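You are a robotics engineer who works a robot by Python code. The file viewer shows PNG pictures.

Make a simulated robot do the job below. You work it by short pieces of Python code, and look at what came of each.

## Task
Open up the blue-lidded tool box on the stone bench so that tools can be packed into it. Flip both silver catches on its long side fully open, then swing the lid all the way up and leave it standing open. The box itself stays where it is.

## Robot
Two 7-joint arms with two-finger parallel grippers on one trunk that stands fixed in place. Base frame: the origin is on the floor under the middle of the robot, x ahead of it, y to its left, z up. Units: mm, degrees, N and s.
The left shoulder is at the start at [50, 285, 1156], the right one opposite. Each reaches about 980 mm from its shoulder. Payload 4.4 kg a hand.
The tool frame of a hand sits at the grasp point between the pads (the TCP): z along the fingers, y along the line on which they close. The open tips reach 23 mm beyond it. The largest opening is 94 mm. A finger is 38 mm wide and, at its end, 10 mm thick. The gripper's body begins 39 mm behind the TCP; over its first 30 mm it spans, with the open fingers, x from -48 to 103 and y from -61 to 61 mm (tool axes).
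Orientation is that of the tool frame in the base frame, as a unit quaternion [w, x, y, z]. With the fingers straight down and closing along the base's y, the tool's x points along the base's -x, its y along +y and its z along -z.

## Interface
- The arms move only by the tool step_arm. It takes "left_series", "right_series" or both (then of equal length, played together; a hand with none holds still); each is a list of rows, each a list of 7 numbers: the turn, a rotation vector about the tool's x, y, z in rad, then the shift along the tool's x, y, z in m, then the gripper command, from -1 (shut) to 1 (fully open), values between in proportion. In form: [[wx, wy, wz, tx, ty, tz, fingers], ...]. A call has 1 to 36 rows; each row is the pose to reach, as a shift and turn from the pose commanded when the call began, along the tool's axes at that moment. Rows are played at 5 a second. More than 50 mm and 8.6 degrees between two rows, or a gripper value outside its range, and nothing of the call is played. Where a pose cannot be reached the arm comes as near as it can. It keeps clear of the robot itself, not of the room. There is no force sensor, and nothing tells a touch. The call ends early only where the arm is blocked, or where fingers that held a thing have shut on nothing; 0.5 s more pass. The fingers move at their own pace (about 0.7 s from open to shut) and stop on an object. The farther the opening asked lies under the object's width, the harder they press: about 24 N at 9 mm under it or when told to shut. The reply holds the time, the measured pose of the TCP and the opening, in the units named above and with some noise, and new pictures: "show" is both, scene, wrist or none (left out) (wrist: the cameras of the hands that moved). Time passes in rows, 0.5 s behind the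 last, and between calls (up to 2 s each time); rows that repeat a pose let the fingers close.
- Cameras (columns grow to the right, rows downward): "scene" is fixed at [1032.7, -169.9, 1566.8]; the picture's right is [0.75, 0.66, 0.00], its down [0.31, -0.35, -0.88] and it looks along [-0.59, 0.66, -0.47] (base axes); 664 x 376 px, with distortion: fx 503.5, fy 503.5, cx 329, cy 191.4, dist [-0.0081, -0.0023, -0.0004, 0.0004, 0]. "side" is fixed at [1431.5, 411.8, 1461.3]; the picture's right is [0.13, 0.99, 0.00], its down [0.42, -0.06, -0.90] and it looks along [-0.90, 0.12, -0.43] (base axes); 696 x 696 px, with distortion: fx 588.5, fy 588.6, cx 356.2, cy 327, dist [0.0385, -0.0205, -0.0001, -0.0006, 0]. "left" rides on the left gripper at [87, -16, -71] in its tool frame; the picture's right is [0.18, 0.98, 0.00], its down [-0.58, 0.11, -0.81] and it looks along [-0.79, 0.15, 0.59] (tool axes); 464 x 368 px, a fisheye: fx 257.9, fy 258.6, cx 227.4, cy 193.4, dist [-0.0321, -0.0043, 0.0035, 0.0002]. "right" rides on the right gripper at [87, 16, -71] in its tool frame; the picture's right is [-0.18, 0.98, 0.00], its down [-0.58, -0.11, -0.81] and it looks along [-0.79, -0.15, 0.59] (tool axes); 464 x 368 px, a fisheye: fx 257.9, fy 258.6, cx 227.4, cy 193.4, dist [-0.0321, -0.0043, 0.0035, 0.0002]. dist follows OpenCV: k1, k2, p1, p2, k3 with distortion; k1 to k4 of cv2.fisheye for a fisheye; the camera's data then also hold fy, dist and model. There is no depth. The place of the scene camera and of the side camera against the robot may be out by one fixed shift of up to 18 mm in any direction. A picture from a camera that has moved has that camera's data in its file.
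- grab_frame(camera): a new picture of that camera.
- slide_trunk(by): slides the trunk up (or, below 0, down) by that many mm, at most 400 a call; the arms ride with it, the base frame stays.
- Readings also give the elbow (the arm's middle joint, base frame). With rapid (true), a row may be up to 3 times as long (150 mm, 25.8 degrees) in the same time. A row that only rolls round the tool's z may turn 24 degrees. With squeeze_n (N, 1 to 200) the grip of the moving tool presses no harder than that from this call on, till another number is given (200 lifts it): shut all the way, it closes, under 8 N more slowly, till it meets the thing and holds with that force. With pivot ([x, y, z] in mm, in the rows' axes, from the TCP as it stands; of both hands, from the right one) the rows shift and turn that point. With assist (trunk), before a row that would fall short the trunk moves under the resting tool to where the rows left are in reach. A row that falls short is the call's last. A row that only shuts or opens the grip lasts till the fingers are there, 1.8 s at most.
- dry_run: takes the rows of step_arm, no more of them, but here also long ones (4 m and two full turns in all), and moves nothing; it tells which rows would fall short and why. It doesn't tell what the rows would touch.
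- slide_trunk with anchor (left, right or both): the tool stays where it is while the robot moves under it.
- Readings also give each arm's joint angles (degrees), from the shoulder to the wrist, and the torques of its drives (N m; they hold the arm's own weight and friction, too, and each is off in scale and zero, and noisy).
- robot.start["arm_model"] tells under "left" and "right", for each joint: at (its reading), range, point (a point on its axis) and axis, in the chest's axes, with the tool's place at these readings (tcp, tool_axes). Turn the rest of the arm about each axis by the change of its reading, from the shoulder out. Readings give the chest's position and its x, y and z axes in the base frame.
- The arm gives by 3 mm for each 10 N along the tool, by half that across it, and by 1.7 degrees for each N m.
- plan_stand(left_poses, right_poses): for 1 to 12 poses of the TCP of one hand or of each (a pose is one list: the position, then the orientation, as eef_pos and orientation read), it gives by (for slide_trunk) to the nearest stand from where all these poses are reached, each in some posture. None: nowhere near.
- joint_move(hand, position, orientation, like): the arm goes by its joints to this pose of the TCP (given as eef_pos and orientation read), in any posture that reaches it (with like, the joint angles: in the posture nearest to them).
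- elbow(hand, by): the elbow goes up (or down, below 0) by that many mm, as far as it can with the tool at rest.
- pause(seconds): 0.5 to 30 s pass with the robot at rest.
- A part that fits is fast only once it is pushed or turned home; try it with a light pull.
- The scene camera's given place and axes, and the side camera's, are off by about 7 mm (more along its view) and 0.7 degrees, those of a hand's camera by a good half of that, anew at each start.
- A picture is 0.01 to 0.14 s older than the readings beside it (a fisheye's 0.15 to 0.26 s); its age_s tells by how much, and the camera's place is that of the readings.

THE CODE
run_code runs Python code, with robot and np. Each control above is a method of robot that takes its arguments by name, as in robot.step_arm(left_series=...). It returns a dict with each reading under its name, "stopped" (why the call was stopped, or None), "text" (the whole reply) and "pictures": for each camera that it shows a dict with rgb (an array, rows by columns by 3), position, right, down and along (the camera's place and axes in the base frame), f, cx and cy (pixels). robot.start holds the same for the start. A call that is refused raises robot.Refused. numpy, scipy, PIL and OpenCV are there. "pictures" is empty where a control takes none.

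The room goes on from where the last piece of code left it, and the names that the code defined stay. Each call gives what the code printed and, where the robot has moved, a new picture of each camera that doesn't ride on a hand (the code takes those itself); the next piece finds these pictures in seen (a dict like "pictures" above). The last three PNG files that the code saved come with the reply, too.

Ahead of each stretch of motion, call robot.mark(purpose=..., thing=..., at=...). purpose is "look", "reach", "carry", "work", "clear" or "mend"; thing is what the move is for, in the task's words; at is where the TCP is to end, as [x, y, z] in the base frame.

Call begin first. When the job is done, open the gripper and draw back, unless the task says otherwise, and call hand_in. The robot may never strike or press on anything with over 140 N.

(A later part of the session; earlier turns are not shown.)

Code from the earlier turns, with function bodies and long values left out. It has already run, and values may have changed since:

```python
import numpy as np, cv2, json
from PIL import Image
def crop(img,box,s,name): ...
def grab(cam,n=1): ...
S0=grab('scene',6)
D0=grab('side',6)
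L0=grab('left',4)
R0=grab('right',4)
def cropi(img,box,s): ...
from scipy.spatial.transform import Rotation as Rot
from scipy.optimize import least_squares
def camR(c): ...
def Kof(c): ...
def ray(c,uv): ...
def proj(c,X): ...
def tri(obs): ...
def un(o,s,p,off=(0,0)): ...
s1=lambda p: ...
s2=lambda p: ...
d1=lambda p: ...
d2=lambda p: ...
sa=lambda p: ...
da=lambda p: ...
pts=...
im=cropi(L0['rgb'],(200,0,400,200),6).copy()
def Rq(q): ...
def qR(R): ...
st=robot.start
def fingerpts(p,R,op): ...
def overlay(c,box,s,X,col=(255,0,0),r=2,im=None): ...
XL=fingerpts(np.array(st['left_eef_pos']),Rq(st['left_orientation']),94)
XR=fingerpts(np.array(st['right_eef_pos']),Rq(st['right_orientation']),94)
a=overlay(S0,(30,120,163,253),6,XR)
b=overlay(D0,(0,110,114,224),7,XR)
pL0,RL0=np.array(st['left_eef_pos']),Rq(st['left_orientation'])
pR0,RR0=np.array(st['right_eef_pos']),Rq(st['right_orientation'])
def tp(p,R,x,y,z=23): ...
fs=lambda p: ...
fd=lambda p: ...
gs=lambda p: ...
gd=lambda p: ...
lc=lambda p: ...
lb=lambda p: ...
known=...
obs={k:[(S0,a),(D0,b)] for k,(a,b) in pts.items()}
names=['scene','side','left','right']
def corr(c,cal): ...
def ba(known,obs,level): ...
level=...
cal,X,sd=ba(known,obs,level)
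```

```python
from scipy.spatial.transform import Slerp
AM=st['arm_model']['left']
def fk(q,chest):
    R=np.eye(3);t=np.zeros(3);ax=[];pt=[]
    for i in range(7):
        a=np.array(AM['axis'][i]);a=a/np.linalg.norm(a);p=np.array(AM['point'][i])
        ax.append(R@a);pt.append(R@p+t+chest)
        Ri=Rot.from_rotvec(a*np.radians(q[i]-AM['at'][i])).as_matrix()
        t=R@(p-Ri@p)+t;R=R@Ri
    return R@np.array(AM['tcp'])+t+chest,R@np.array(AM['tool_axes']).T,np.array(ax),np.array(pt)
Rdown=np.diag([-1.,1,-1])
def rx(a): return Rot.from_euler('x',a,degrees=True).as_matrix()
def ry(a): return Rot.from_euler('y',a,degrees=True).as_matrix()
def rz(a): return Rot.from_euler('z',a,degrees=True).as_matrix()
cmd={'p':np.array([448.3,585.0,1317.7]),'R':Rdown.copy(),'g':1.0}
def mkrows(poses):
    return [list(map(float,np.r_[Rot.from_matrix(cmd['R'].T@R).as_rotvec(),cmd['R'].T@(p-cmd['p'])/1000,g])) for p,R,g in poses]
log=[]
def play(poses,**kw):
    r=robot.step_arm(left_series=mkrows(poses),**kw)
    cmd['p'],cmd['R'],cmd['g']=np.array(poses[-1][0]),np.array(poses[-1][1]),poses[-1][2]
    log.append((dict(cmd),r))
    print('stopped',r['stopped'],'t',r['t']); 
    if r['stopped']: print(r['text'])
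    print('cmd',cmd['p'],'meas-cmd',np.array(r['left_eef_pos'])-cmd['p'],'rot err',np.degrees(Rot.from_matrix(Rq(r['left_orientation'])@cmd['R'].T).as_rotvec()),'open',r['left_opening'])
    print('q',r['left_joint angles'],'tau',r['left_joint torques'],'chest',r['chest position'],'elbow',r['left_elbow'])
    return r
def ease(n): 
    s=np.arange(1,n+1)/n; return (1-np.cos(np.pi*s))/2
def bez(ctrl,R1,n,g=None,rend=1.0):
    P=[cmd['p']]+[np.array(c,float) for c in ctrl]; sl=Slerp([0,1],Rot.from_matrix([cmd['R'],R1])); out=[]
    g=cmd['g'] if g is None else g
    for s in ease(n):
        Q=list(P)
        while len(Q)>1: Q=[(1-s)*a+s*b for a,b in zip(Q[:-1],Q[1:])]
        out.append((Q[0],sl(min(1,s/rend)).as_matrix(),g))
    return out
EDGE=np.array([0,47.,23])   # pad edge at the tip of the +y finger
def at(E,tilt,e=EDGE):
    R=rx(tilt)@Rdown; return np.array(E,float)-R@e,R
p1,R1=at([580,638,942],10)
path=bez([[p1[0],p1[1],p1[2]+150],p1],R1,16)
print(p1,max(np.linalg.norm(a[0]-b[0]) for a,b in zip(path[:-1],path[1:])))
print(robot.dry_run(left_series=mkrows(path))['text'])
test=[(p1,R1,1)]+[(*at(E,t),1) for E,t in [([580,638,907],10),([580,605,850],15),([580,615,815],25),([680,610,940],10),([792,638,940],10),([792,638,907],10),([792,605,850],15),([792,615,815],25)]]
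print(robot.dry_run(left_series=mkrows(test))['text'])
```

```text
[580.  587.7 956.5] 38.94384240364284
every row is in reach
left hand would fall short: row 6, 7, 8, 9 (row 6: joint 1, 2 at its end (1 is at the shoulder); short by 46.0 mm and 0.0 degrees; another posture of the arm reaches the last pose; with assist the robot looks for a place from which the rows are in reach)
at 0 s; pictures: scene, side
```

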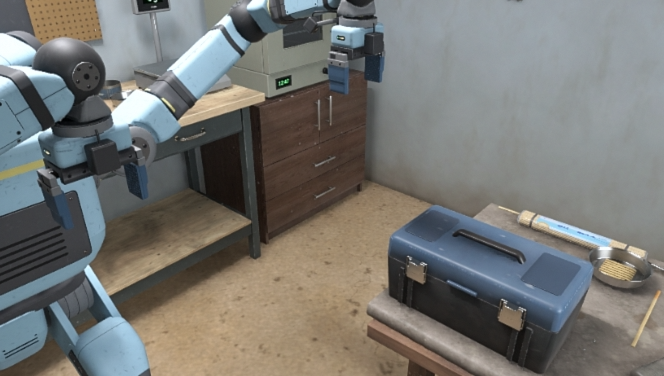

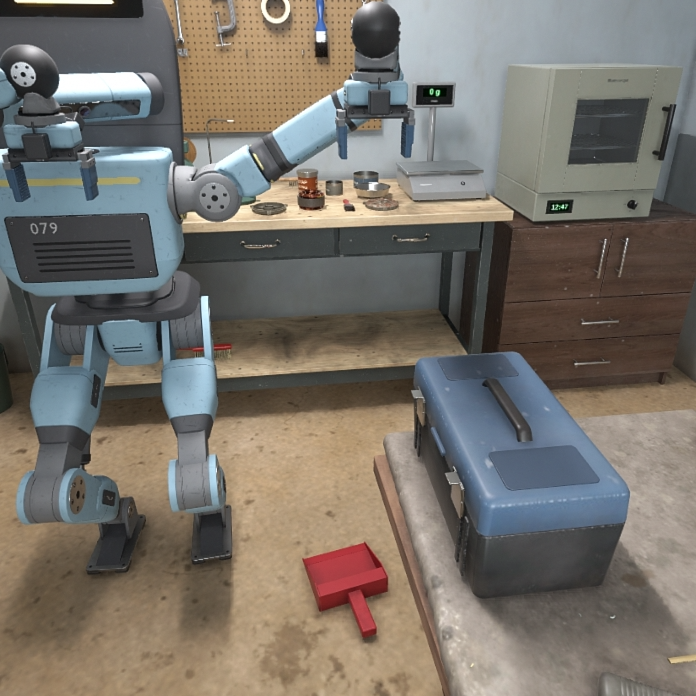

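```python
rng=np.array(AM['range']); chest0=np.array([0,0,1156.])
def ik(p,R,q0,chest=chest0,w=0.02):
    def f(q):
        P,Rr,_,_=fk(q,chest)
        return np.r_[P-p,200*Rot.from_matrix(Rr@R.T).as_rotvec(),w*(q-q0)]
    s=least_squares(f,np.clip(q0,rng[:,0]+1.1,rng[:,1]-1.1),bounds=(rng[:,0]+1,rng[:,1]-1))
    return s.x,np.linalg.norm(s.fun[:6])
q0=np.array(st['left_joint angles'])
for seed in ([80,40,-80,70,90,-80,0],[100,55,-90,70,110,-80,0],[60,45,-50,70,60,-80,0],[115,40,-130,70,140,-70,0],[45,25,-10,70,10,-100,0]):
    q=np.array(seed,float); print('seed',seed)
    for p,R,g in test:
        q,e=ik(p,R,q); print('  ',p,q,round(e,1),fk(q,chest0)[3][3])
    for E,tilt,yaw in [([680,652,880],90,20),([680,670,960],80,20),([680,760,1060],60,20),([680,900,1080],30,30)]:
        R=rx(tilt)@ry(-yaw)@Rdown; p=np.array(E)-R@np.array([0,-47,23.])
        q,e=ik(p,R,q); print('  lid',p,q,round(e,1),fk(q,chest0)[3][3])
```

```text
seed [80, 40, -80, 70, 90, -80, 0]
   [580.  587.7 956.5] [ 80.5  71.9 -83.4  92.1  77.6 -91.1  20.2] 0.0 [ 197.7  678.  1133.5]
   [580.  587.7 921.5] [ 77.8  71.4 -84.7  91.4  76.6 -87.3  20.7] 0.0 [ 199.6  676.8 1125.5]
   [580.  553.6 860.1] [ 73.7  67.6 -88.   93.1  69.5 -84.2  28.3] 0.0 [ 221.4  665.8 1106.7]
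   [580.  562.7 816. ] [ 71.4  64.6 -92.   91.4  59.3 -84.4  32.9] 0.0 [ 237.3  656.1 1092.4]
   [680.  559.7 954.5] [ 81.4  57.3 -82.5  74.3  75.9 -91.9  16.7] 0.0 [ 291.2  627.7 1122.2]
   [792.  587.7 954.5] [ 84.6  37.7 -83.3  36.   74.7 -88.2  -1.6] 0.0 [ 393.   526.4 1125.9]
   [792.  587.7 921.5] [ 82.2  37.  -83.3  34.7  74.8 -85.6  -1.8] 0.0 [ 394.3  522.1 1110.9]
   [792.  553.6 860.1] [ 78.   35.2 -86.   38.   71.1 -81.6   5.2] 0.0 [ 397.1  511.  1083.7]
   [792.  562.7 816. ] [ 75.6  32.1 -90.8  34.6  64.4 -77.7   8.7] 0.0 [ 404.7  491.6 1064.8]
  lid [672.1 630.4 927. ] [  82.8   56.2 -112.1   82.9    2.9  -96.7   28.6] 0.0 [ 295.8  623.9 1117.2]
  lid [ 672.1  656.9 1010. ] [  90.2   62.6 -106.9   87.5   11.1  -91.5   20.6] 0.0 [ 260.2  649.1 1150.9]
  lid [ 672.1  764.8 1111.5] [ 98.6  68.9 -97.5  77.2  31.9 -77.6   3.1] 0.0 [ 218.   669.8 1178.6]
  lid [ 668.5  930.7 1120.8] [ 94.   63.9 -78.3  36.   69.3 -59.9 -35.3] 0.0 [ 251.3  653.7 1174.1]
seed [100, 55, -90, 70, 110, -80, 0]
   [580.  587.7 956.5] [  95.3   71.6 -102.2   92.1   82.   -86.3   21. ] 0.0 [ 200.4  677.5 1165.7]
   [580.  587.7 921.5] [  92.5   71.1 -103.5   91.4   81.1  -82.4   21.7] 0.0 [ 204.6  676.  1158.1]
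   [580.  553.6 860.1] [  87.9   66.9 -106.5   93.1   74.4  -78.7   30.1] 0.0 [ 231.9  663.9 1143.5]
   [580.  562.7 816. ] [  85.    63.5 -110.3   91.4   64.8  -78.8   35.9] 0.0 [ 252.8  652.5 1131.2]
   [680.  559.7 954.5] [ 92.4  57.2 -99.8  74.3  83.8 -85.8  17.8] 0.0 [ 294.1  627.3 1162.7]
   [792.  587.7 954.5] [ 89.3  37.7 -97.9  36.   86.4 -84.4  -1. ] 0.0 [ 394.4  526.2 1149. ]
   [792.  587.7 921.5] [ 86.7  37.  -97.9  34.7  86.6 -81.8  -1.2] 0.0 [ 396.6  521.9 1133.1]
   [792.  553.6 860.1] [  82.9   35.  -100.6   38.    82.7  -77.5    6.1] 0.0 [ 402.1  509.8 1108.2]
   [792.  562.7 816. ] [  80.    31.6 -105.4   34.6   76.3  -74.    10. ] 0.0 [ 411.2  488.9 1086.8]
  lid [672.1 630.4 927. ] [  93.7   52.4 -129.8   82.9   12.3  -95.7   36.4] 0.0 [ 318.7  608.4 1160.7]
  lid [ 672.1  656.9 1010. ] [ 103.    59.5 -125.6   87.5   18.4  -89.7   27.6] 0.0 [ 273.6  638.9 1195.6]
  lid [ 672.1  764.8 1111.5] [ 112.1   67.3 -116.9   77.2   37.5  -74.5    7.8] 0.0 [ 218.4  665.8 1214.6]
  lid [ 668.5  930.7 1120.8] [101.6  64.1 -95.7  36.   79.2 -56.6 -34.2] 0.0 [ 247.5  654.2 1194.5]
seed [60, 45, -50, 70, 60, -80, 0]
   [580.  587.7 956.5] [  55.1   68.1  -50.    92.1   68.2 -100.5   17.3] 0.0 [ 197.6  668.9 1068.6]
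   [580.  587.7 921.5] [ 52.4  67.7 -51.   91.4  67.1 -96.8  17.6] 0.0 [ 194.9  667.9 1060. ]
   [580.  553.6 860.1] [ 49.   64.2 -54.9  93.1  59.5 -94.2  23.6] 0.0 [ 206.8  655.9 1035.1]
   [580.  562.7 816. ] [ 47.8  61.9 -59.5  91.4  48.7 -93.7  26.2] 0.0 [ 214.4  647.4 1020.3]
   [680.  559.7 954.5] [  63.5   53.   -52.5   74.3   60.5 -102.7   12.3] 0.0 [ 292.9  611.  1048.6]
   [792.  587.7 954.5] [ 76.9  35.5 -57.8  36.   53.9 -94.4  -4.6] 0.0 [ 394.8  515.4 1086.6]
   [792.  587.7 921.5] [ 74.7  34.9 -57.9  34.7  53.9 -91.6  -4.7] 0.0 [ 394.4  511.5 1073. ]
   [792.  553.6 860.1] [ 69.9  33.2 -60.4  38.   50.5 -88.    1.6] 0.0 [ 392.4  500.4 1041.2]
   [792.  562.7 816. ] [ 68.2  30.8 -65.3  34.6  43.6 -83.2   4.6] 0.0 [ 396.6  484.5 1026.1]
  lid [672.1 630.4 927. ] [ 64.7  57.7 -85.1  82.9  -9.6 -96.1  18.1] 0.0 [ 268.5  629.6 1054.4]
  lid [ 672.1  656.9 1010. ] [ 70.3  63.1 -79.2  87.5   1.3 -92.5  11.2] 0.0 [ 246.6  650.7 1089.4]
  lid [ 672.1  764.8 1111.5] [ 78.3  68.  -68.9  77.2  23.8 -81.3  -3.9] 0.0 [ 222.2  667.5 1127.6]
  lid [ 668.5  930.7 1120.8] [ 83.3  61.6 -51.6  36.   53.7 -64.9 -38.3] 0.0 [ 263.3  647.1 1143.3]
seed [115, 40, -130, 70, 140, -70, 0]
   [580.  587.7 956.5] [ 126.7   63.3 -146.    92.1   95.9  -71.3   21.3] 0.0 [ 219.2  655.2 1261.4]
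   [580.  587.7 921.5] [ 122.6   62.7 -146.    91.4   95.   -67.5   22.2] 0.0 [ 229.6  653.1 1251.1]
   [580.  553.6 860.1] [ 114.8   57.5 -146.    93.1   88.3  -62.7   32.7] 0.0 [ 270.2  633.4 1239.3]
   [580.  562.7 816. ] [ 108.1   53.9 -146.    91.4   78.   -63.7   41.3] 0.0 [ 298.9  617.7 1220.1]
   [680.  559.7 954.5] [ 111.4   51.7 -132.3   74.3  100.4  -72.9   17.3] 0.0 [ 307.9  605.6 1242.6]
   [792.  587.7 954.5] [  97.5   35.1 -125.3   36.   109.   -77.    -2. ] 0.0 [ 401.5  513.1 1190.4]
   [792.  587.7 921.5] [  94.5   34.5 -125.1   34.7  109.3  -74.8   -2.2] 0.0 [ 405.2  509.4 1172.4]
   [792.  553.6 860.1] [  91.1   31.9 -128.    38.   105.6  -69.6    5.5] 0.0 [ 415.1  493.4 1151. ]
   [792.  562.7 816. ] [  87.2   28.1 -132.7   34.6   99.9  -66.5   10.3] 0.0 [ 426.1  470.3 1124. ]
  lid [672.1 630.4 927. ] [ 102.2   46.3 -146.    82.9   22.3  -93.1   44.6] 0.0 [ 345.1  580.8 1202.9]
  lid [ 672.1  656.9 1010. ] [ 113.6   53.7 -143.6   87.5   26.8  -86.3   35.6] 0.0 [ 292.7  616.7 1244.8]
  lid [ 672.1  764.8 1111.5] [ 124.2   63.6 -136.2   77.2   43.8  -70.2   13.1] 0.0 [ 222.7  655.1 1256.1]
  lid [ 668.5  930.7 1120.8] [ 108.4   63.4 -111.5   36.    88.7  -53.3  -33.7] 0.0 [ 246.6  652.2 1213.6]
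seed [45, 25, -10, 70, 10, -100, 0]
   [580.  587.7 956.5] [  37.2   55.6  -18.9   92.1   51.3 -114.     9. ] 0.0 [211.6 628.1 974.4]
   [580.  587.7 921.5] [  34.1   55.2  -19.2   91.4   50.2 -110.4    9.1] 0.0 [202.9 626.2 963.5]
   [580.  553.6 860.1] [  30.7   52.3  -23.9   93.1   43.2 -106.7   13.5] 0.0 [200.1 612.2 938.8]
   [580.  562.7 816. ] [  29.7   51.8  -29.8   91.4   33.2 -103.4   15. ] 0.0 [197.4 608.9 932.1]
   [680.  559.7 954.5] [  51.9   43.7  -27.    74.3   41.7 -112.6    4. ] 0.0 [304.9 568.4 978.4]
   [792.  587.7 954.5] [ 71.5  31.2 -34.9  36.   33.5 -99.   -9.4] 0.0 [ 401.4  492.9 1055.5]
   [792.  587.7 921.5] [ 69.5  30.7 -34.9  34.7  33.6 -96.   -9.3] 0.0 [ 399.5  489.6 1042.8]
   [792.  553.6 860.1] [ 64.   28.8 -37.2  38.   30.5 -92.6  -3.8] 0.0 [ 393.1  476.5 1006.4]
   [792.  562.7 816. ] [ 62.5  27.2 -42.3  34.6  23.9 -86.8  -0.8] 0.0 [393.7 464.9 993.8]
  lid [672.1 630.4 927. ] [ 49.4  55.2 -61.9  82.9 -20.4 -93.7   9.2] 0.0 [248.8 620.  997.7]
  lid [ 672.1  656.9 1010. ] [ 53.9  59.8 -55.4  87.5  -8.  -92.    2.3] 0.0 [ 238.8  639.7 1032.2]
  lid [ 672.1  764.8 1111.5] [ 62.4  63.7 -44.2  77.2  14.9 -84.  -11.6] 0.0 [ 232.5  655.4 1076.5]
  lid [ 668.5  930.7 1120.8] [ 76.6  57.7 -29.3  36.   38.9 -68.9 -42.4] 0.0 [ 280.6  634.7 1118.9]
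at 0 s; pictures: none, as the robot has not moved
```

```python
p1,R1=at([580,636,965],10)
for seed in ([55,68,-50,92,68,-100,17],[68,71,-67,92,73,-96,19],[80,72,-83,92,78,-91,20]):
    q1,e=ik(p1,R1,np.array(seed,float)); print(q1,e)
    for s in np.linspace(0,1,11):
        P,R,_,pt=fk(q0+(q1-q0)*s,chest0); F=fingerpts(P,R,94)
        print('  ',round(s,1),P,np.round(R[:,2]*100),'tip min z',F[:,2].min().round(),'max y',F[:,1].max().round(),pt[3])
```

```text
[  57.    68.   -49.3   92.5   68.8 -103.1   17.2] 0.00047221138664733475
   0.0 [ 448.3  585.3 1317.8] [  -0.    0. -100.] tip min z 1295.0 max y 642.0 [  68.2  646.8 1369.5]
   0.1 [ 436.2  632.4 1285.5] [   1.   -0. -100.] tip min z 1262.0 max y 691.0 [  51.2  665.5 1335. ]
   0.2 [ 428.3  668.9 1246.6] [   1.   -1. -100.] tip min z 1223.0 max y 728.0 [  41.3  680.7 1297.9]
   0.3 [ 426.4  694.1 1203.3] [   1.   -2. -100.] tip min z 1179.0 max y 753.0 [  38.7  692.4 1259.6]
   0.4 [ 431.3  707.8 1158.3] [  -0.   -2. -100.] tip min z 1134.0 max y 767.0 [  43.7  700.3 1221.5]
   0.5 [ 443.3  710.2 1114.2] [  -2.   -2. -100.] tip min z 1090.0 max y 770.0 [  55.9  704.4 1185.3]
   0.6 [ 462.1  702.  1073.5] [  -3.   -1. -100.] tip min z 1050.0 max y 762.0 [  74.9  704.7 1152.2]
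   0.7 [ 486.6  684.1 1038.4] [  -4.    2. -100.] tip min z 1013.0 max y 744.0 [ 100.   701.2 1123.5]
   0.8 [ 515.4  657.9 1010.3] [  -4.    6. -100.] tip min z 983.0 max y 718.0 [ 130.2  694.  1100.3]
   0.9 [547.1 624.6 990.5] [ -3.  11. -99.] tip min z 961.0 max y 685.0 [ 164.2  683.1 1083.5]
   1.0 [580.  585.7 979.5] [  0.  17. -98.] tip min z 947.0 max y 646.0 [ 200.8  668.8 1073.7]
[ 69.5  70.8 -66.2  92.5  74.1 -98.   19. ] 0.00030358067584147574
   0.0 [ 448.3  585.3 1317.8] [  -0.    0. -100.] tip min z 1295.0 max y 642.0 [  68.2  646.8 1369.5]
   0.1 [ 433.7  635.3 1284.8] [   1.   -1. -100.] tip min z 1261.0 max y 694.0 [  47.3  664.8 1336.3]
   0.2 [ 423.8  673.4 1244.1] [   2.   -2. -100.] tip min z 1219.0 max y 732.0 [  34.5  679.7 1300. ]
   0.3 [ 420.9  699.  1198.6] [   1.   -4. -100.] tip min z 1173.0 max y 758.0 [  30.4  691.3 1262.5]
   0.4 [ 425.9  711.7 1151.3] [   0.   -5. -100.] tip min z 1125.0 max y 770.0 [  34.9  699.4 1225.6]
   0.5 [ 439.   712.3 1105.6] [  -1.   -5. -100.] tip min z 1080.0 max y 771.0 [  47.7  704.  1191.2]
   0.6 [ 459.3  701.7 1064.4] [  -2.   -4. -100.] tip min z 1039.0 max y 761.0 [  68.   705.1 1161.1]
   0.7 [ 485.4  681.7 1030. ] [  -3.   -1. -100.] tip min z 1006.0 max y 741.0 [  94.7  702.6 1136.8]
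   0.8 [ 515.5  654.3 1003.9] [  -4.    3. -100.] tip min z 978.0 max y 714.0 [ 126.5  696.8 1119.4]
   0.9 [547.6 621.5 987. ] [  -3.    9. -100.] tip min z 958.0 max y 682.0 [ 161.6  687.8 1110. ]
   1.0 [580.  585.7 979.5] [  0.  17. -98.] tip min z 947.0 max y 646.0 [ 198.4  675.6 1109. ]
[ 81.9  71.9 -82.1  92.5  78.1 -93.8  20. ] 0.0003706918518936984
   0.0 [ 448.3  585.3 1317.8] [  -0.    0. -100.] tip min z 1295.0 max y 642.0 [  68.2  646.8 1369.5]
   0.1 [ 431.   638.5 1283.6] [   2.   -2. -100.] tip min z 1259.0 max y 697.0 [  43.4  664.7 1336.5]
   0.2 [ 419.2  678.4 1240.5] [   2.   -4. -100.] tip min z 1215.0 max y 737.0 [  28.1  679.5 1299.7]
   0.3 [ 415.6  704.  1191.8] [   2.   -6. -100.] tip min z 1165.0 max y 762.0 [  22.9  691.1 1261.6]
   0.4 [ 421.3  715.2 1141.7] [   1.   -8. -100.] tip min z 1114.0 max y 773.0 [  27.6  699.2 1224.7]
   0.5 [ 436.1  713.  1094.2] [  -0.   -9. -100.] tip min z 1066.0 max y 771.0 [  41.7  703.9 1191.2]
   0.6 [ 458.5  699.3 1052.5] [  -2.   -8. -100.] tip min z 1025.0 max y 757.0 [  64.1  705.2 1163.4]
   0.7 [ 486.3  676.7 1019.2] [  -3.   -5. -100.] tip min z 993.0 max y 735.0 [  92.9  703.1 1143.1]
   0.8 [517.3 648.1 995.8] [  -4.    0. -100.] tip min z 972.0 max y 707.0 [ 126.4  697.7 1131.5]
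   0.9 [549.1 616.7 982.6] [  -3.    8. -100.] tip min z 955.0 max y 677.0 [ 162.2  689.4 1129.7]
   1.0 [580.  585.7 979.5] [  0.  17. -98.] tip min z 947.0 max y 646.0 [ 198.   678.1 1137.7]
at 0 s; pictures: none, as the robot has not moved
```

```python
p1,R1=at([580,634,972],10)
q1,e=ik(p1,R1,np.array([62,70,-58,92,71,-98,18.]))
robot.mark(purpose='reach',thing='near silver catch',at=[float(v) for v in p1])
r=robot.joint_move(hand='left',position=[float(v) for v in p1],orientation=[float(v) for v in qR(R1)],like=[float(v) for v in q1])
print(r['text']); cmd.update(p=p1,R=R1); print(p1,qR(R1)); log.append((dict(cmd),r))
def look(n=3):
    out=[]
    for c in ('scene','side','left'):
        p=grab(c,n); p['name']=c; out.append(p)
    return out
S1,D1,L1=look()
XX=np.array(list(X.values()))
Image.fromarray(overlay(corr(L1,cal),(0,0,464,280),3.5,XX)).save('a.png')
```

```text
t: 3.3
left_eef_pos: [580.8, 583.6, 987.1]
left_orientation: [0.0, 0.0, 0.996, 0.087]
left_opening: 94.2
left_joint angles: [63.8, 69.5, -57.7, 92.6, 71.9, -101.2, 18.3]
left_joint torques: [21.23, 6.59, 11.72, 1.47, -0.07, -0.27, 0.02]
left_elbow: [200.3, 673.4, 1094.1]
right_eef_pos: [425.1, 71.8, 1259.0]
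right_orientation: [-0.001, 0.0, 1.0, 0.001]
right_opening: 93.9
right_joint angles: [110.3, 6.3, -73.9, 95.3, -67.4, 105.3, -85.0]
right_joint torques: [26.15, 4.63, 9.47, -5.95, -0.03, -0.15, -0.05]
right_elbow: [442.7, -314.1, 1305.7]
trunk travel left (down, up): [-235.0, 328.0]
chest position: [1.1, -0.6, 1156.7]
chest axes: [[1.0, -0.0001, 0.0], [0.0001, 1.0, 0.0], [0.0, 0.0, 1.0]]
[580.  583.7 986.5] [np.float64(0.0), np.float64(0.0), np.float64(0.9961946980917454), np.float64(0.08715574274765815)]
at 3 s; pictures: scene, side, a.png
```

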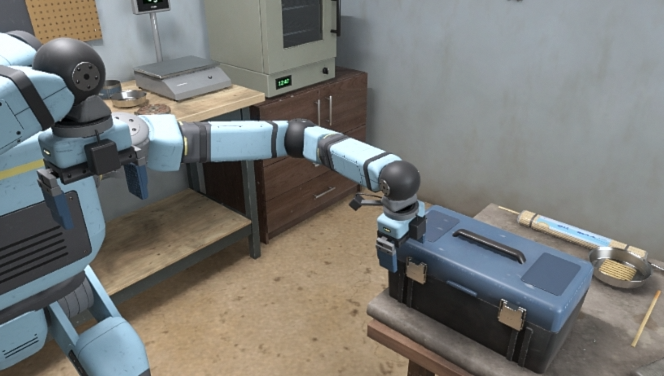

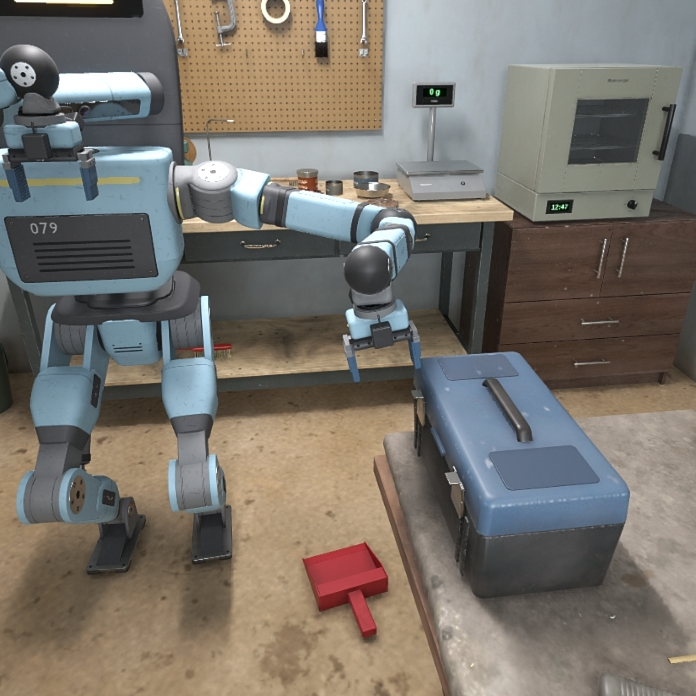

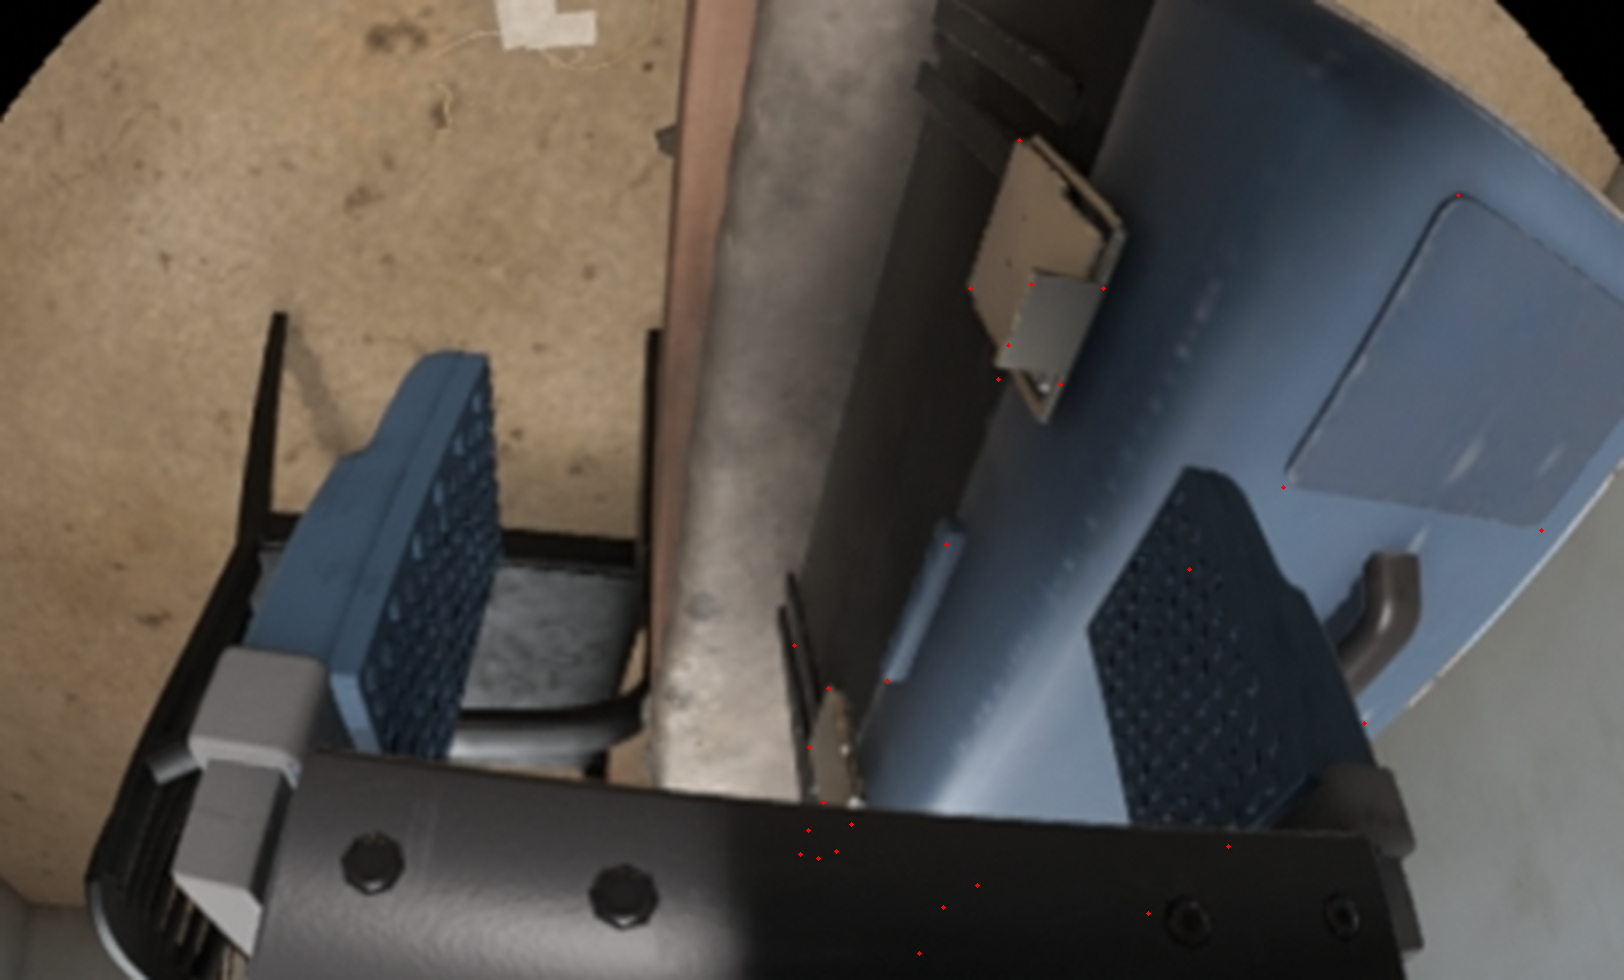

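```python
S1,D1,L1=look(5)
def gam(im,g=0.7): return (255*(im/255.)**g).astype(np.uint8)
Image.fromarray(gam(np.hstack([cropi(L1['rgb'],(260,30,340,130),11),cropi(L1['rgb'],(215,135,295,235),11)]))).save('a.png')
pm1,Rm1=np.array(r['left_eef_pos']),Rq(r['left_orientation'])
F=fingerpts(pm1,Rm1,94)
Image.fromarray(gam(np.hstack([overlay(corr(S1,cal),(365,205,455,295),10,F),overlay(corr(D1,cal),(345,340,435,430),10,F)]))).save('b.png')
```

```text
at 3 s; pictures: a.png, b.png
```

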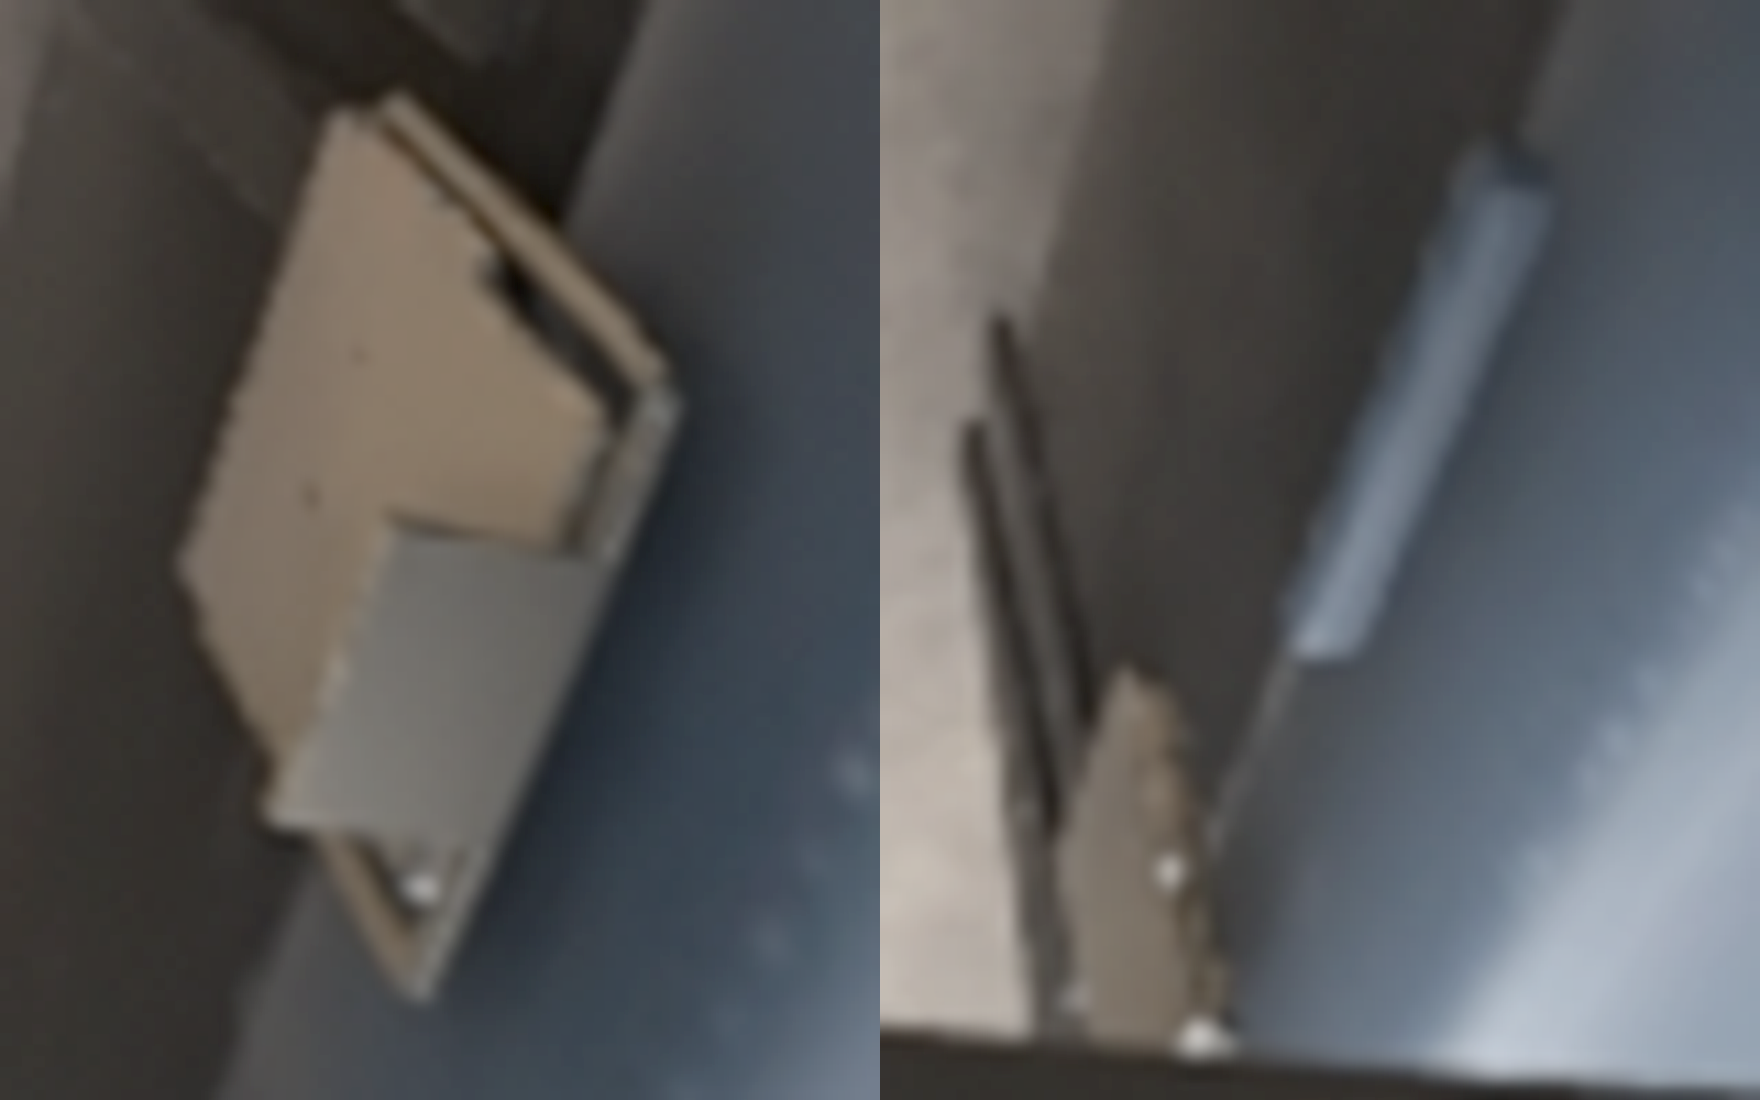

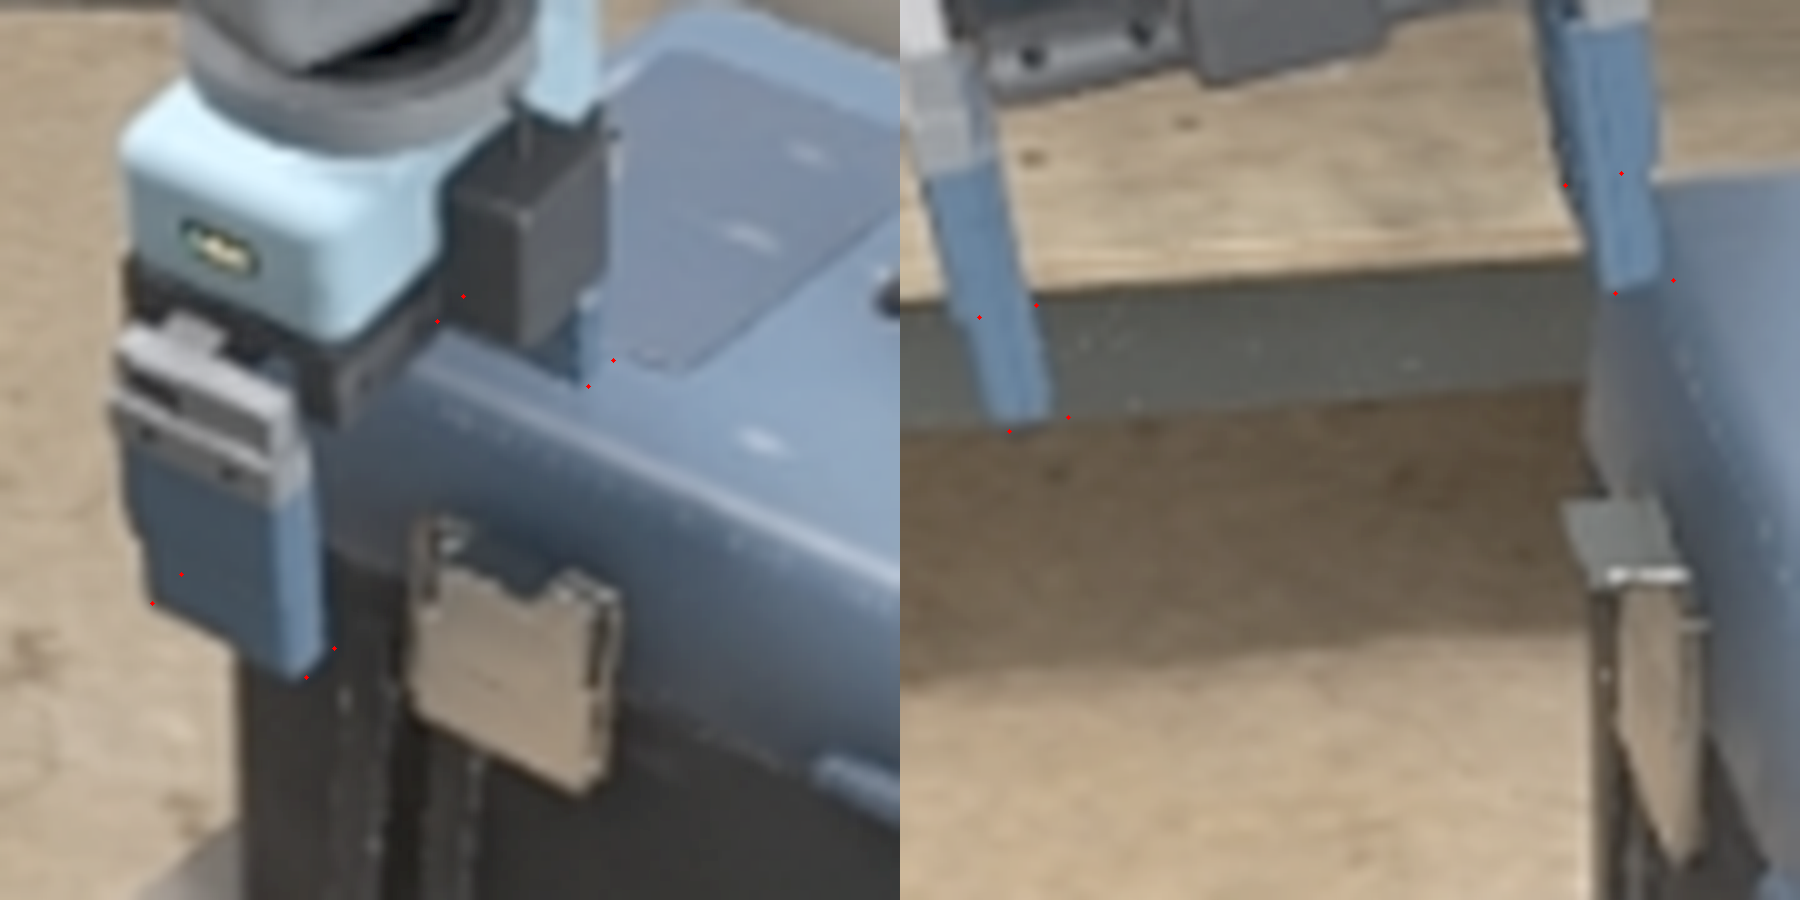

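```python
la=lambda p:un((260,30),11,p); lb1=lambda p:un((215,135),11,p,(880,0)); lf=lambda p:un((0,0),3.5,p)
sb=lambda p:un((365,205),10,p); db=lambda p:un((345,340),10,p,(900,0))
for k,v in {'t1 out -x':la((392,520)),'t1 out +x':la((270,828)),'c1 bot -x':la((330,108)),'c1 bot +x':la((178,565)),'c2 bot -x':lb1((1125,665)),'c2 bot +x':lb1((1060,860)),
            'pad1 a':lf((1457,187)),'pad1 d':lf((1282,483)),'pad1 c':lf((1535,530))}.items(): obs[k].append((L1,v))
obs['t1 out -x']+=[(D1,db((1562,501)))]; obs['t1 out +x']+=[(D1,db((1594,576)))]
obs['wire -x']=[(L1,la((680,392))),(S0,s1((152,128))),(D0,d1((245,650)))]
obs['wire +x']=[(L1,la((428,1003))),(S0,s1((385,230))),(D0,d1((326,838)))]
obs['wire bot -x']=[(L1,la((395,97))),(S0,s1((130,342)))]
known+=[(D1,tp(pm1,Rm1,-19,47),db((1607,293))),(D1,tp(pm1,Rm1,-19,-47),db((1055,416))),(S1,tp(pm1,Rm1,-19,47),sb((582,387))),(S1,tp(pm1,Rm1,-19,-47),sb((328,650)))]
cal,X,sd=ba(known,obs,level)
print(cal)
for k in X: print(k,X[k],sd[k])
def onplane(c,uv,ax,val):
    o,d=ray(corr(c,cal),uv); return o+d*(val-o[ax])/d[ax]
for nm,uv in {'seam':(570,215),'seam2':(645,0),'seam3':(240,1010)}.items(): print(nm,[onplane(L1,la(uv),2,z) for z in (878,882,886)])
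for uv in [(130,272),(300,350),(520,455),(720,548)]: print('scene seam',[onplane(S0,sa(uv),2,z) for z in (878,882,886)])
for nm,uv in {'lip out bot':(1478,142),'lip in bot':(1520,132),'lip in top':(1555,190),'lip out top':(1495,185)}.items(): print(nm,[onplane(L1,lb1(uv),0,x) for x in (651,654,657)])
for nm,uv in {'lip far out':(1293,655),'lip far in':(1358,657)}.items(): print(nm,[onplane(L1,lb1(uv),0,x) for x in (720,723,726)])
```

```text
rms 0.6408714732903523
{'scene': array([ 0.4, -0.6, -2.6,  0.2,  0. , -0.2]), 'side': array([ 1.3,  0.4,  0.5,  0.3, -0.3, -0.3]), 'left': array([-3.1,  1.5,  3.2, -0.5,  0.4, -0. ]), 'right': array([ 0.,  0.,  0., -0., -0.,  0.]), 'shift': array([5.1, 5.9, 2.8])}
t1 out -x [565.5 635.6 909.4] [0.7 0.7 0.8]
t1 out +x [589.8 635.6 909.2] [0.7 0.7 0.8]
t1 in -x [565.2 651.4 909.3] [1.2 1.  0.9]
t1 in +x [590.  651.2 909.2] [1.6 1.1 0.9]
t2 out -x [790.9 634.4 909.5] [1.1 1.2 0.9]
t2 out +x [812.9 635.4 909.5] [1.2 1.2 0.9]
t2 in -x [789.2 650.6 909.3] [1.2 1.3 0.9]
t2 in +x [813.  650.1 909.3] [1.2 1.4 0.9]
c1 bot +x [599.4 650.3 854.2] [0.8 0.8 0.9]
c2 bot +x [823.7 650.6 854.3] [1.1 1.  0.9]
c1 bot -x [555.4 650.2 854.4] [0.8 0.8 1. ]
c2 bot -x [778.3 650.3 854.2] [1.1 1.  0.8]
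c1 mid [598.3 650.9 883.3] [2.  1.5 1.9]
c2 mid [821.8 651.4 882.4] [1.5 1.5 1.7]
lip -x [658.  650.6 892.3] [1.8 1.5 1.8]
lip +x [724.  651.2 890.7] [1.7 1.5 1.9]
spot1 [615.8 685.2 938.5] [1.2 1.1 1. ]
spot2 [694.5 825.3 938.2] [1.4 1.4 1. ]
spot3 [812.4 688.5 938.5] [1.2 1.3 1. ]
seam corner [886.3 663.1 879.5] [1.5 1.5 1.7]
pad2 a [791.3 695.6 939.1] [1.3 1.4 0.9]
pad2 b [791.  821.8 939.3] [1.7 1.4 1. ]
pad2 c [867.7 822.8 939.3] [1.4 1.7 0.9]
pad2 d [870.  696.5 939.1] [1.2 1.5 0.9]
pad1 a [509.8 696.1 939.3] [0.8 1.  0.8]
pad1 b [510.  823.1 939.1] [1.5 1.4 0.9]
pad1 c [588.8 822.8 939.1] [1.2 1.3 0.8]
pad1 d [588.1 696.1 939.1] [0.9 1.  0.8]
bot corner [877.5 670.3 756.3] [1.6 1.6 2.1]
wire -x [552.3 651.8 909.2] [0.7 0.9 1. ]
wire +x [602.9 652.4 909.2] [0.9 0.9 1. ]
wire bot -x [551.7 652.3 859.5] [0.9 1.3 2. ]
seam [array([552.3, 658.9, 878. ]), array([551. , 656.5, 882. ]), array([549.7, 654. , 886. ])]
seam2 [array([534.2, 658.5, 878. ]), array([533.3, 656.1, 882. ]), array([532.5, 653.6, 886. ])]
seam3 [array([628.8, 657.2, 878. ]), array([625.7, 654.8, 882. ]), array([622.7, 652.4, 886. ])]
scene seam [array([507.8, 659.4, 878. ]), array([510.9, 654.7, 882. ]), array([513.9, 649.9, 886. ])]
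scene seam [array([621.5, 660.6, 878. ]), array([623.9, 655.9, 882. ]), array([626.3, 651.1, 886. ])]
scene seam [array([752.7, 659. , 878. ]), array([754.3, 654.3, 882. ]), array([756. , 649.5, 886. ])]
scene seam [array([856.6, 659.3, 878. ]), array([857.7, 654.6, 882. ]), array([858.8, 649.8, 886. ])]
lip out bot [array([651. , 647.6, 890.7]), array([654. , 649.4, 887.6]), array([657. , 651.3, 884.4])]
lip in bot [array([651. , 651.9, 889.3]), array([654. , 653.9, 886.1]), array([657. , 655.8, 882.9])]
lip in top [array([651. , 653.1, 896.3]), array([654. , 655. , 893.2]), array([657. , 657. , 890.2])]
lip out top [array([651. , 647.6, 895.9]), array([654. , 649.5, 892.8]), array([657. , 651.3, 889.8])]
lip far out [array([720. , 648. , 894.5]), array([723. , 649.3, 892.4]), array([726. , 650.6, 890.2])]
lip far in [array([720., 655., 895.]), array([723. , 656.4, 892.9]), array([726. , 657.8, 890.8])]
at 3 s; pictures: none, as the robot has not moved
```

```python
p2,R2=at([578,639,906],10)
robot.mark(purpose='reach',thing='near silver catch',at=[float(v) for v in p2])
r=play(bez([p2+[0,0,15],p2],R2,7))
def views(xc,n=2):
    S,D,L=look(n)
    u=proj(corr(S,cal),[xc,625,885])[0].astype(int); v=proj(corr(D,cal),[xc,625,885])[0].astype(int)
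    y0=min(u[1]-45,376-90)
    Image.fromarray(gam(np.hstack([cropi(S['rgb'],(u[0]-45,y0,u[0]+45,y0+90),9),cropi(D['rgb'],(v[0]-45,v[1]-45,v[0]+45,v[1]+45),9)]))).save('a.png')
    Image.fromarray(gam(cropi(L['rgb'],(100,0,464,260),4))).save('b.png')
    print('origins',(u[0]-45,y0),(v[0]-45,v[1]-45))
    return S,D,L
S2,D2,L2=views(578)
```

```text
stopped None t 5.0
cmd [578.  588.7 920.5] meas-cmd [ 0.4 -0.6  5. ] rot err [ 0.3 -0.1 -0. ] open 94.2
q [58.2, 69.5, -59.1, 91.7, 69.7, -94.4, 18.7] tau [17.89, 8.31, 8.08, 0.7, 0.25, -0.08, -0.01] chest [-1.7, -0.2, 1157.7] elbow [194.1, 675.0, 1079.1]
origins (np.int64(364), np.int64(229)) (np.int64(360), np.int64(361))
at 5 s; pictures: scene, side, a.png, b.png
```

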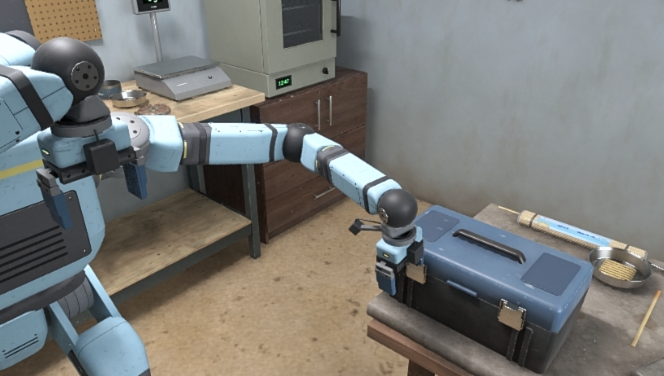

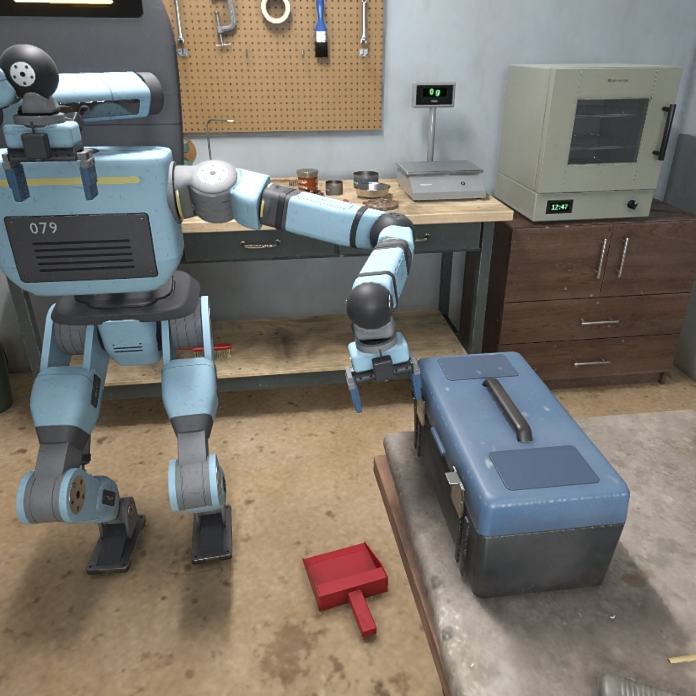

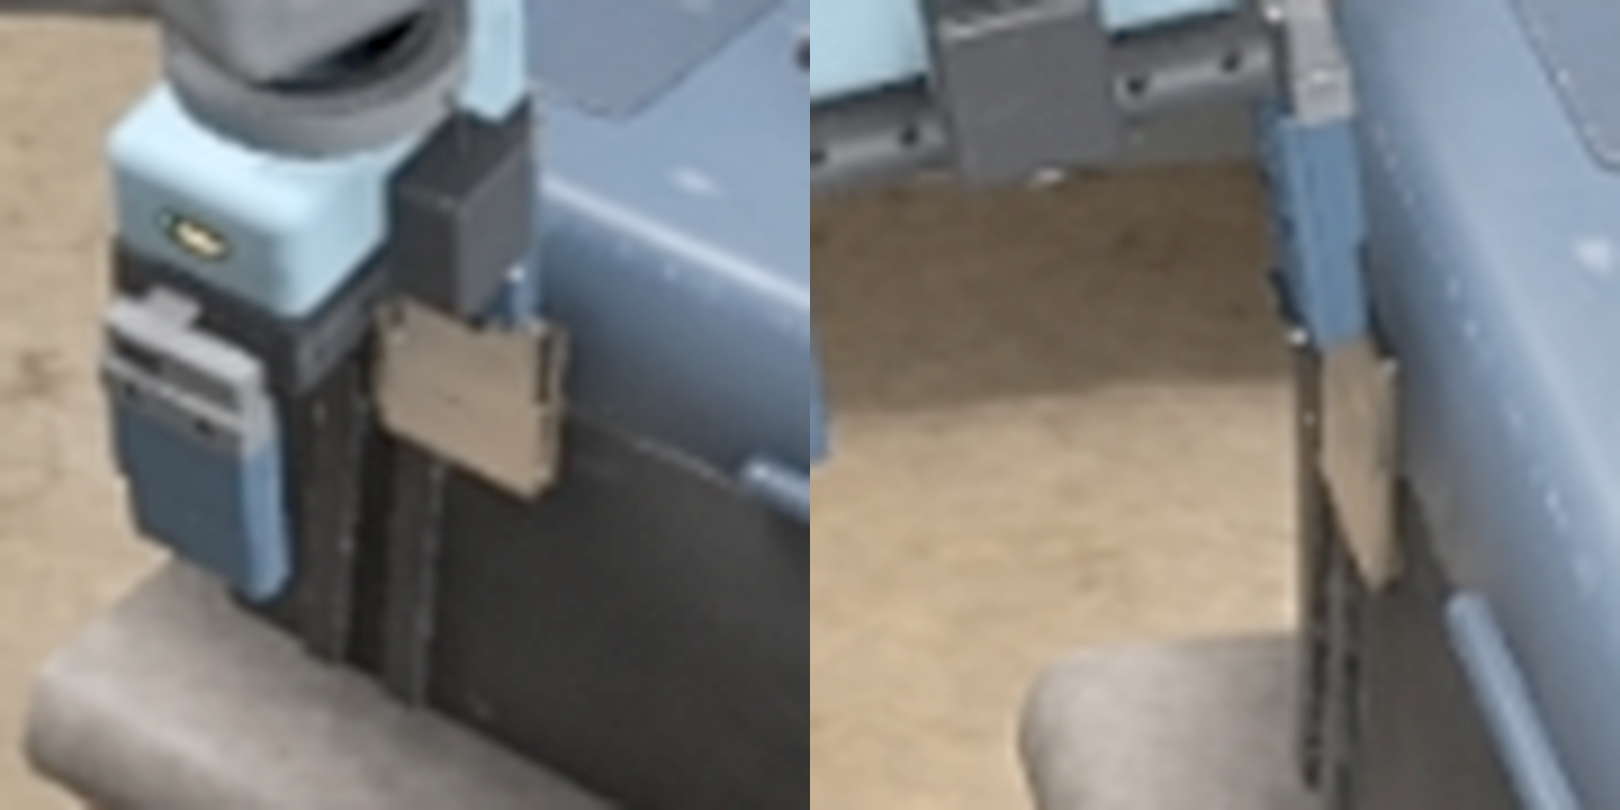

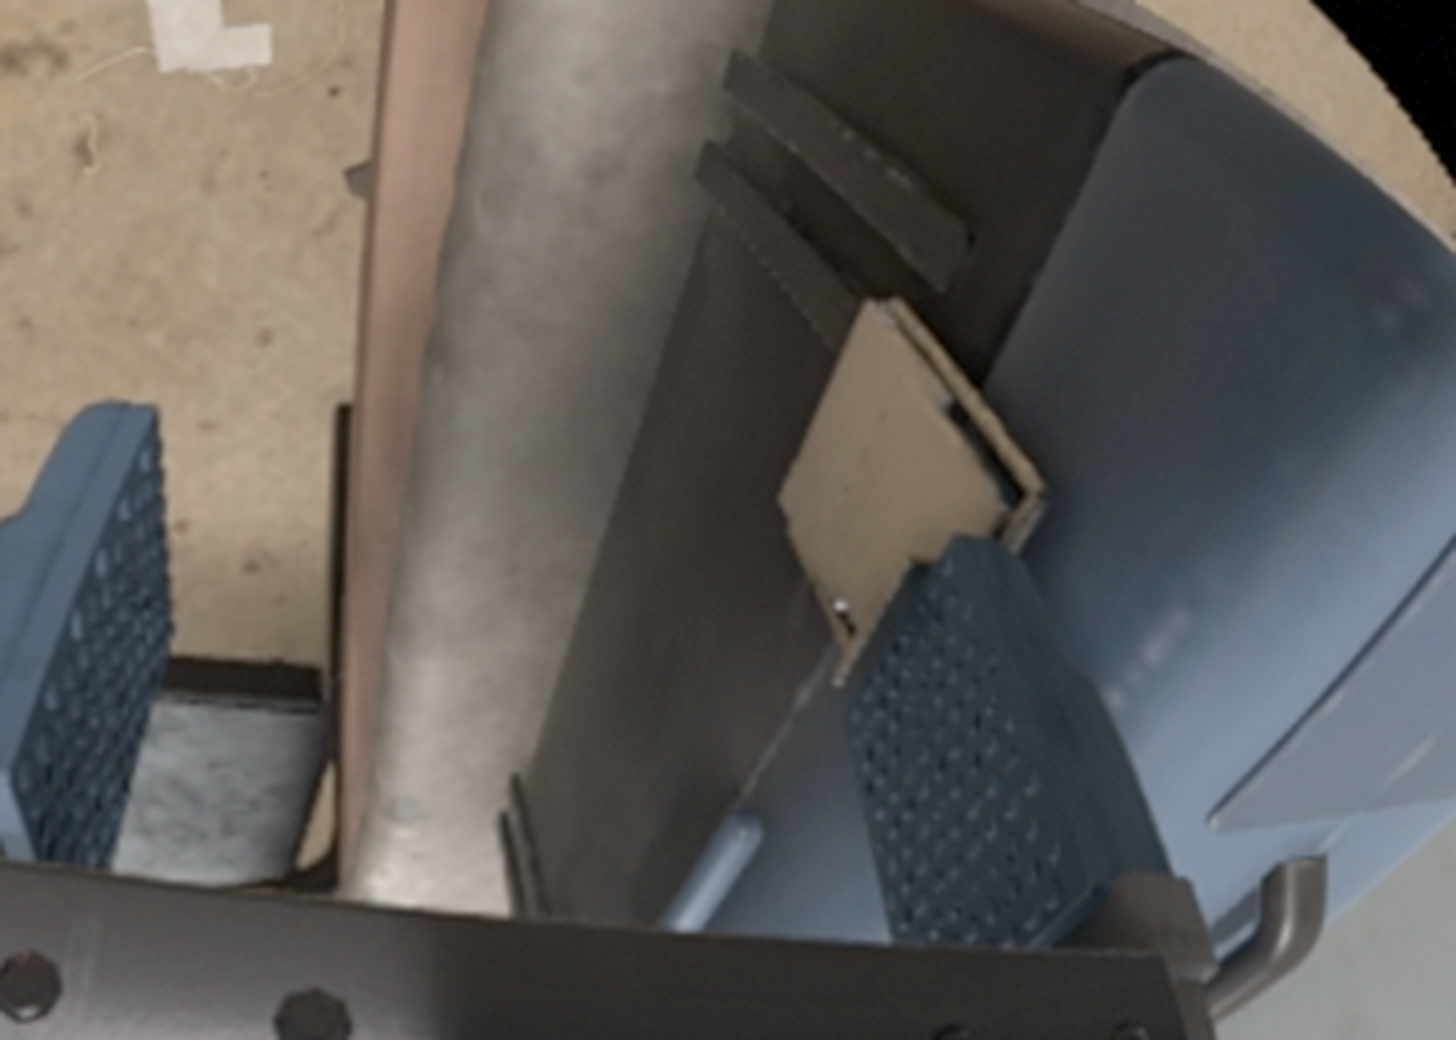

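```python
HY,HZ=652.,859.
def arcE(x,th,v=(-13,47)):
    return np.array([x,HY,HZ])+rx(th)@np.array([0,v[0],v[1]])
path=[(*at(arcE(578,45*s),10),1.0) for s in ease(8)]
robot.mark(purpose='work',thing='near silver catch',at=[float(v) for v in path[-1][0]])
r=play(path)
S3,D3,L3=views(578)
```

```text
stopped None t 6.9
cmd [578.  559.3 897.5] meas-cmd [-0.7 -2.9  4.3] rot err [ 0.3  0.  -0.1] open 92.5
q [56.4, 67.6, -59.8, 93.7, 68.3, -93.4, 22.6] tau [17.93, 12.16, 10.03, -1.35, -0.8, -0.08, -0.04] chest [-1.6, -0.6, 1157.5] elbow [203.5, 667.3, 1067.2]
origins (np.int64(364), np.int64(229)) (np.int64(360), np.int64(361))
at 7 s; pictures: scene, side, a.png, b.png
```

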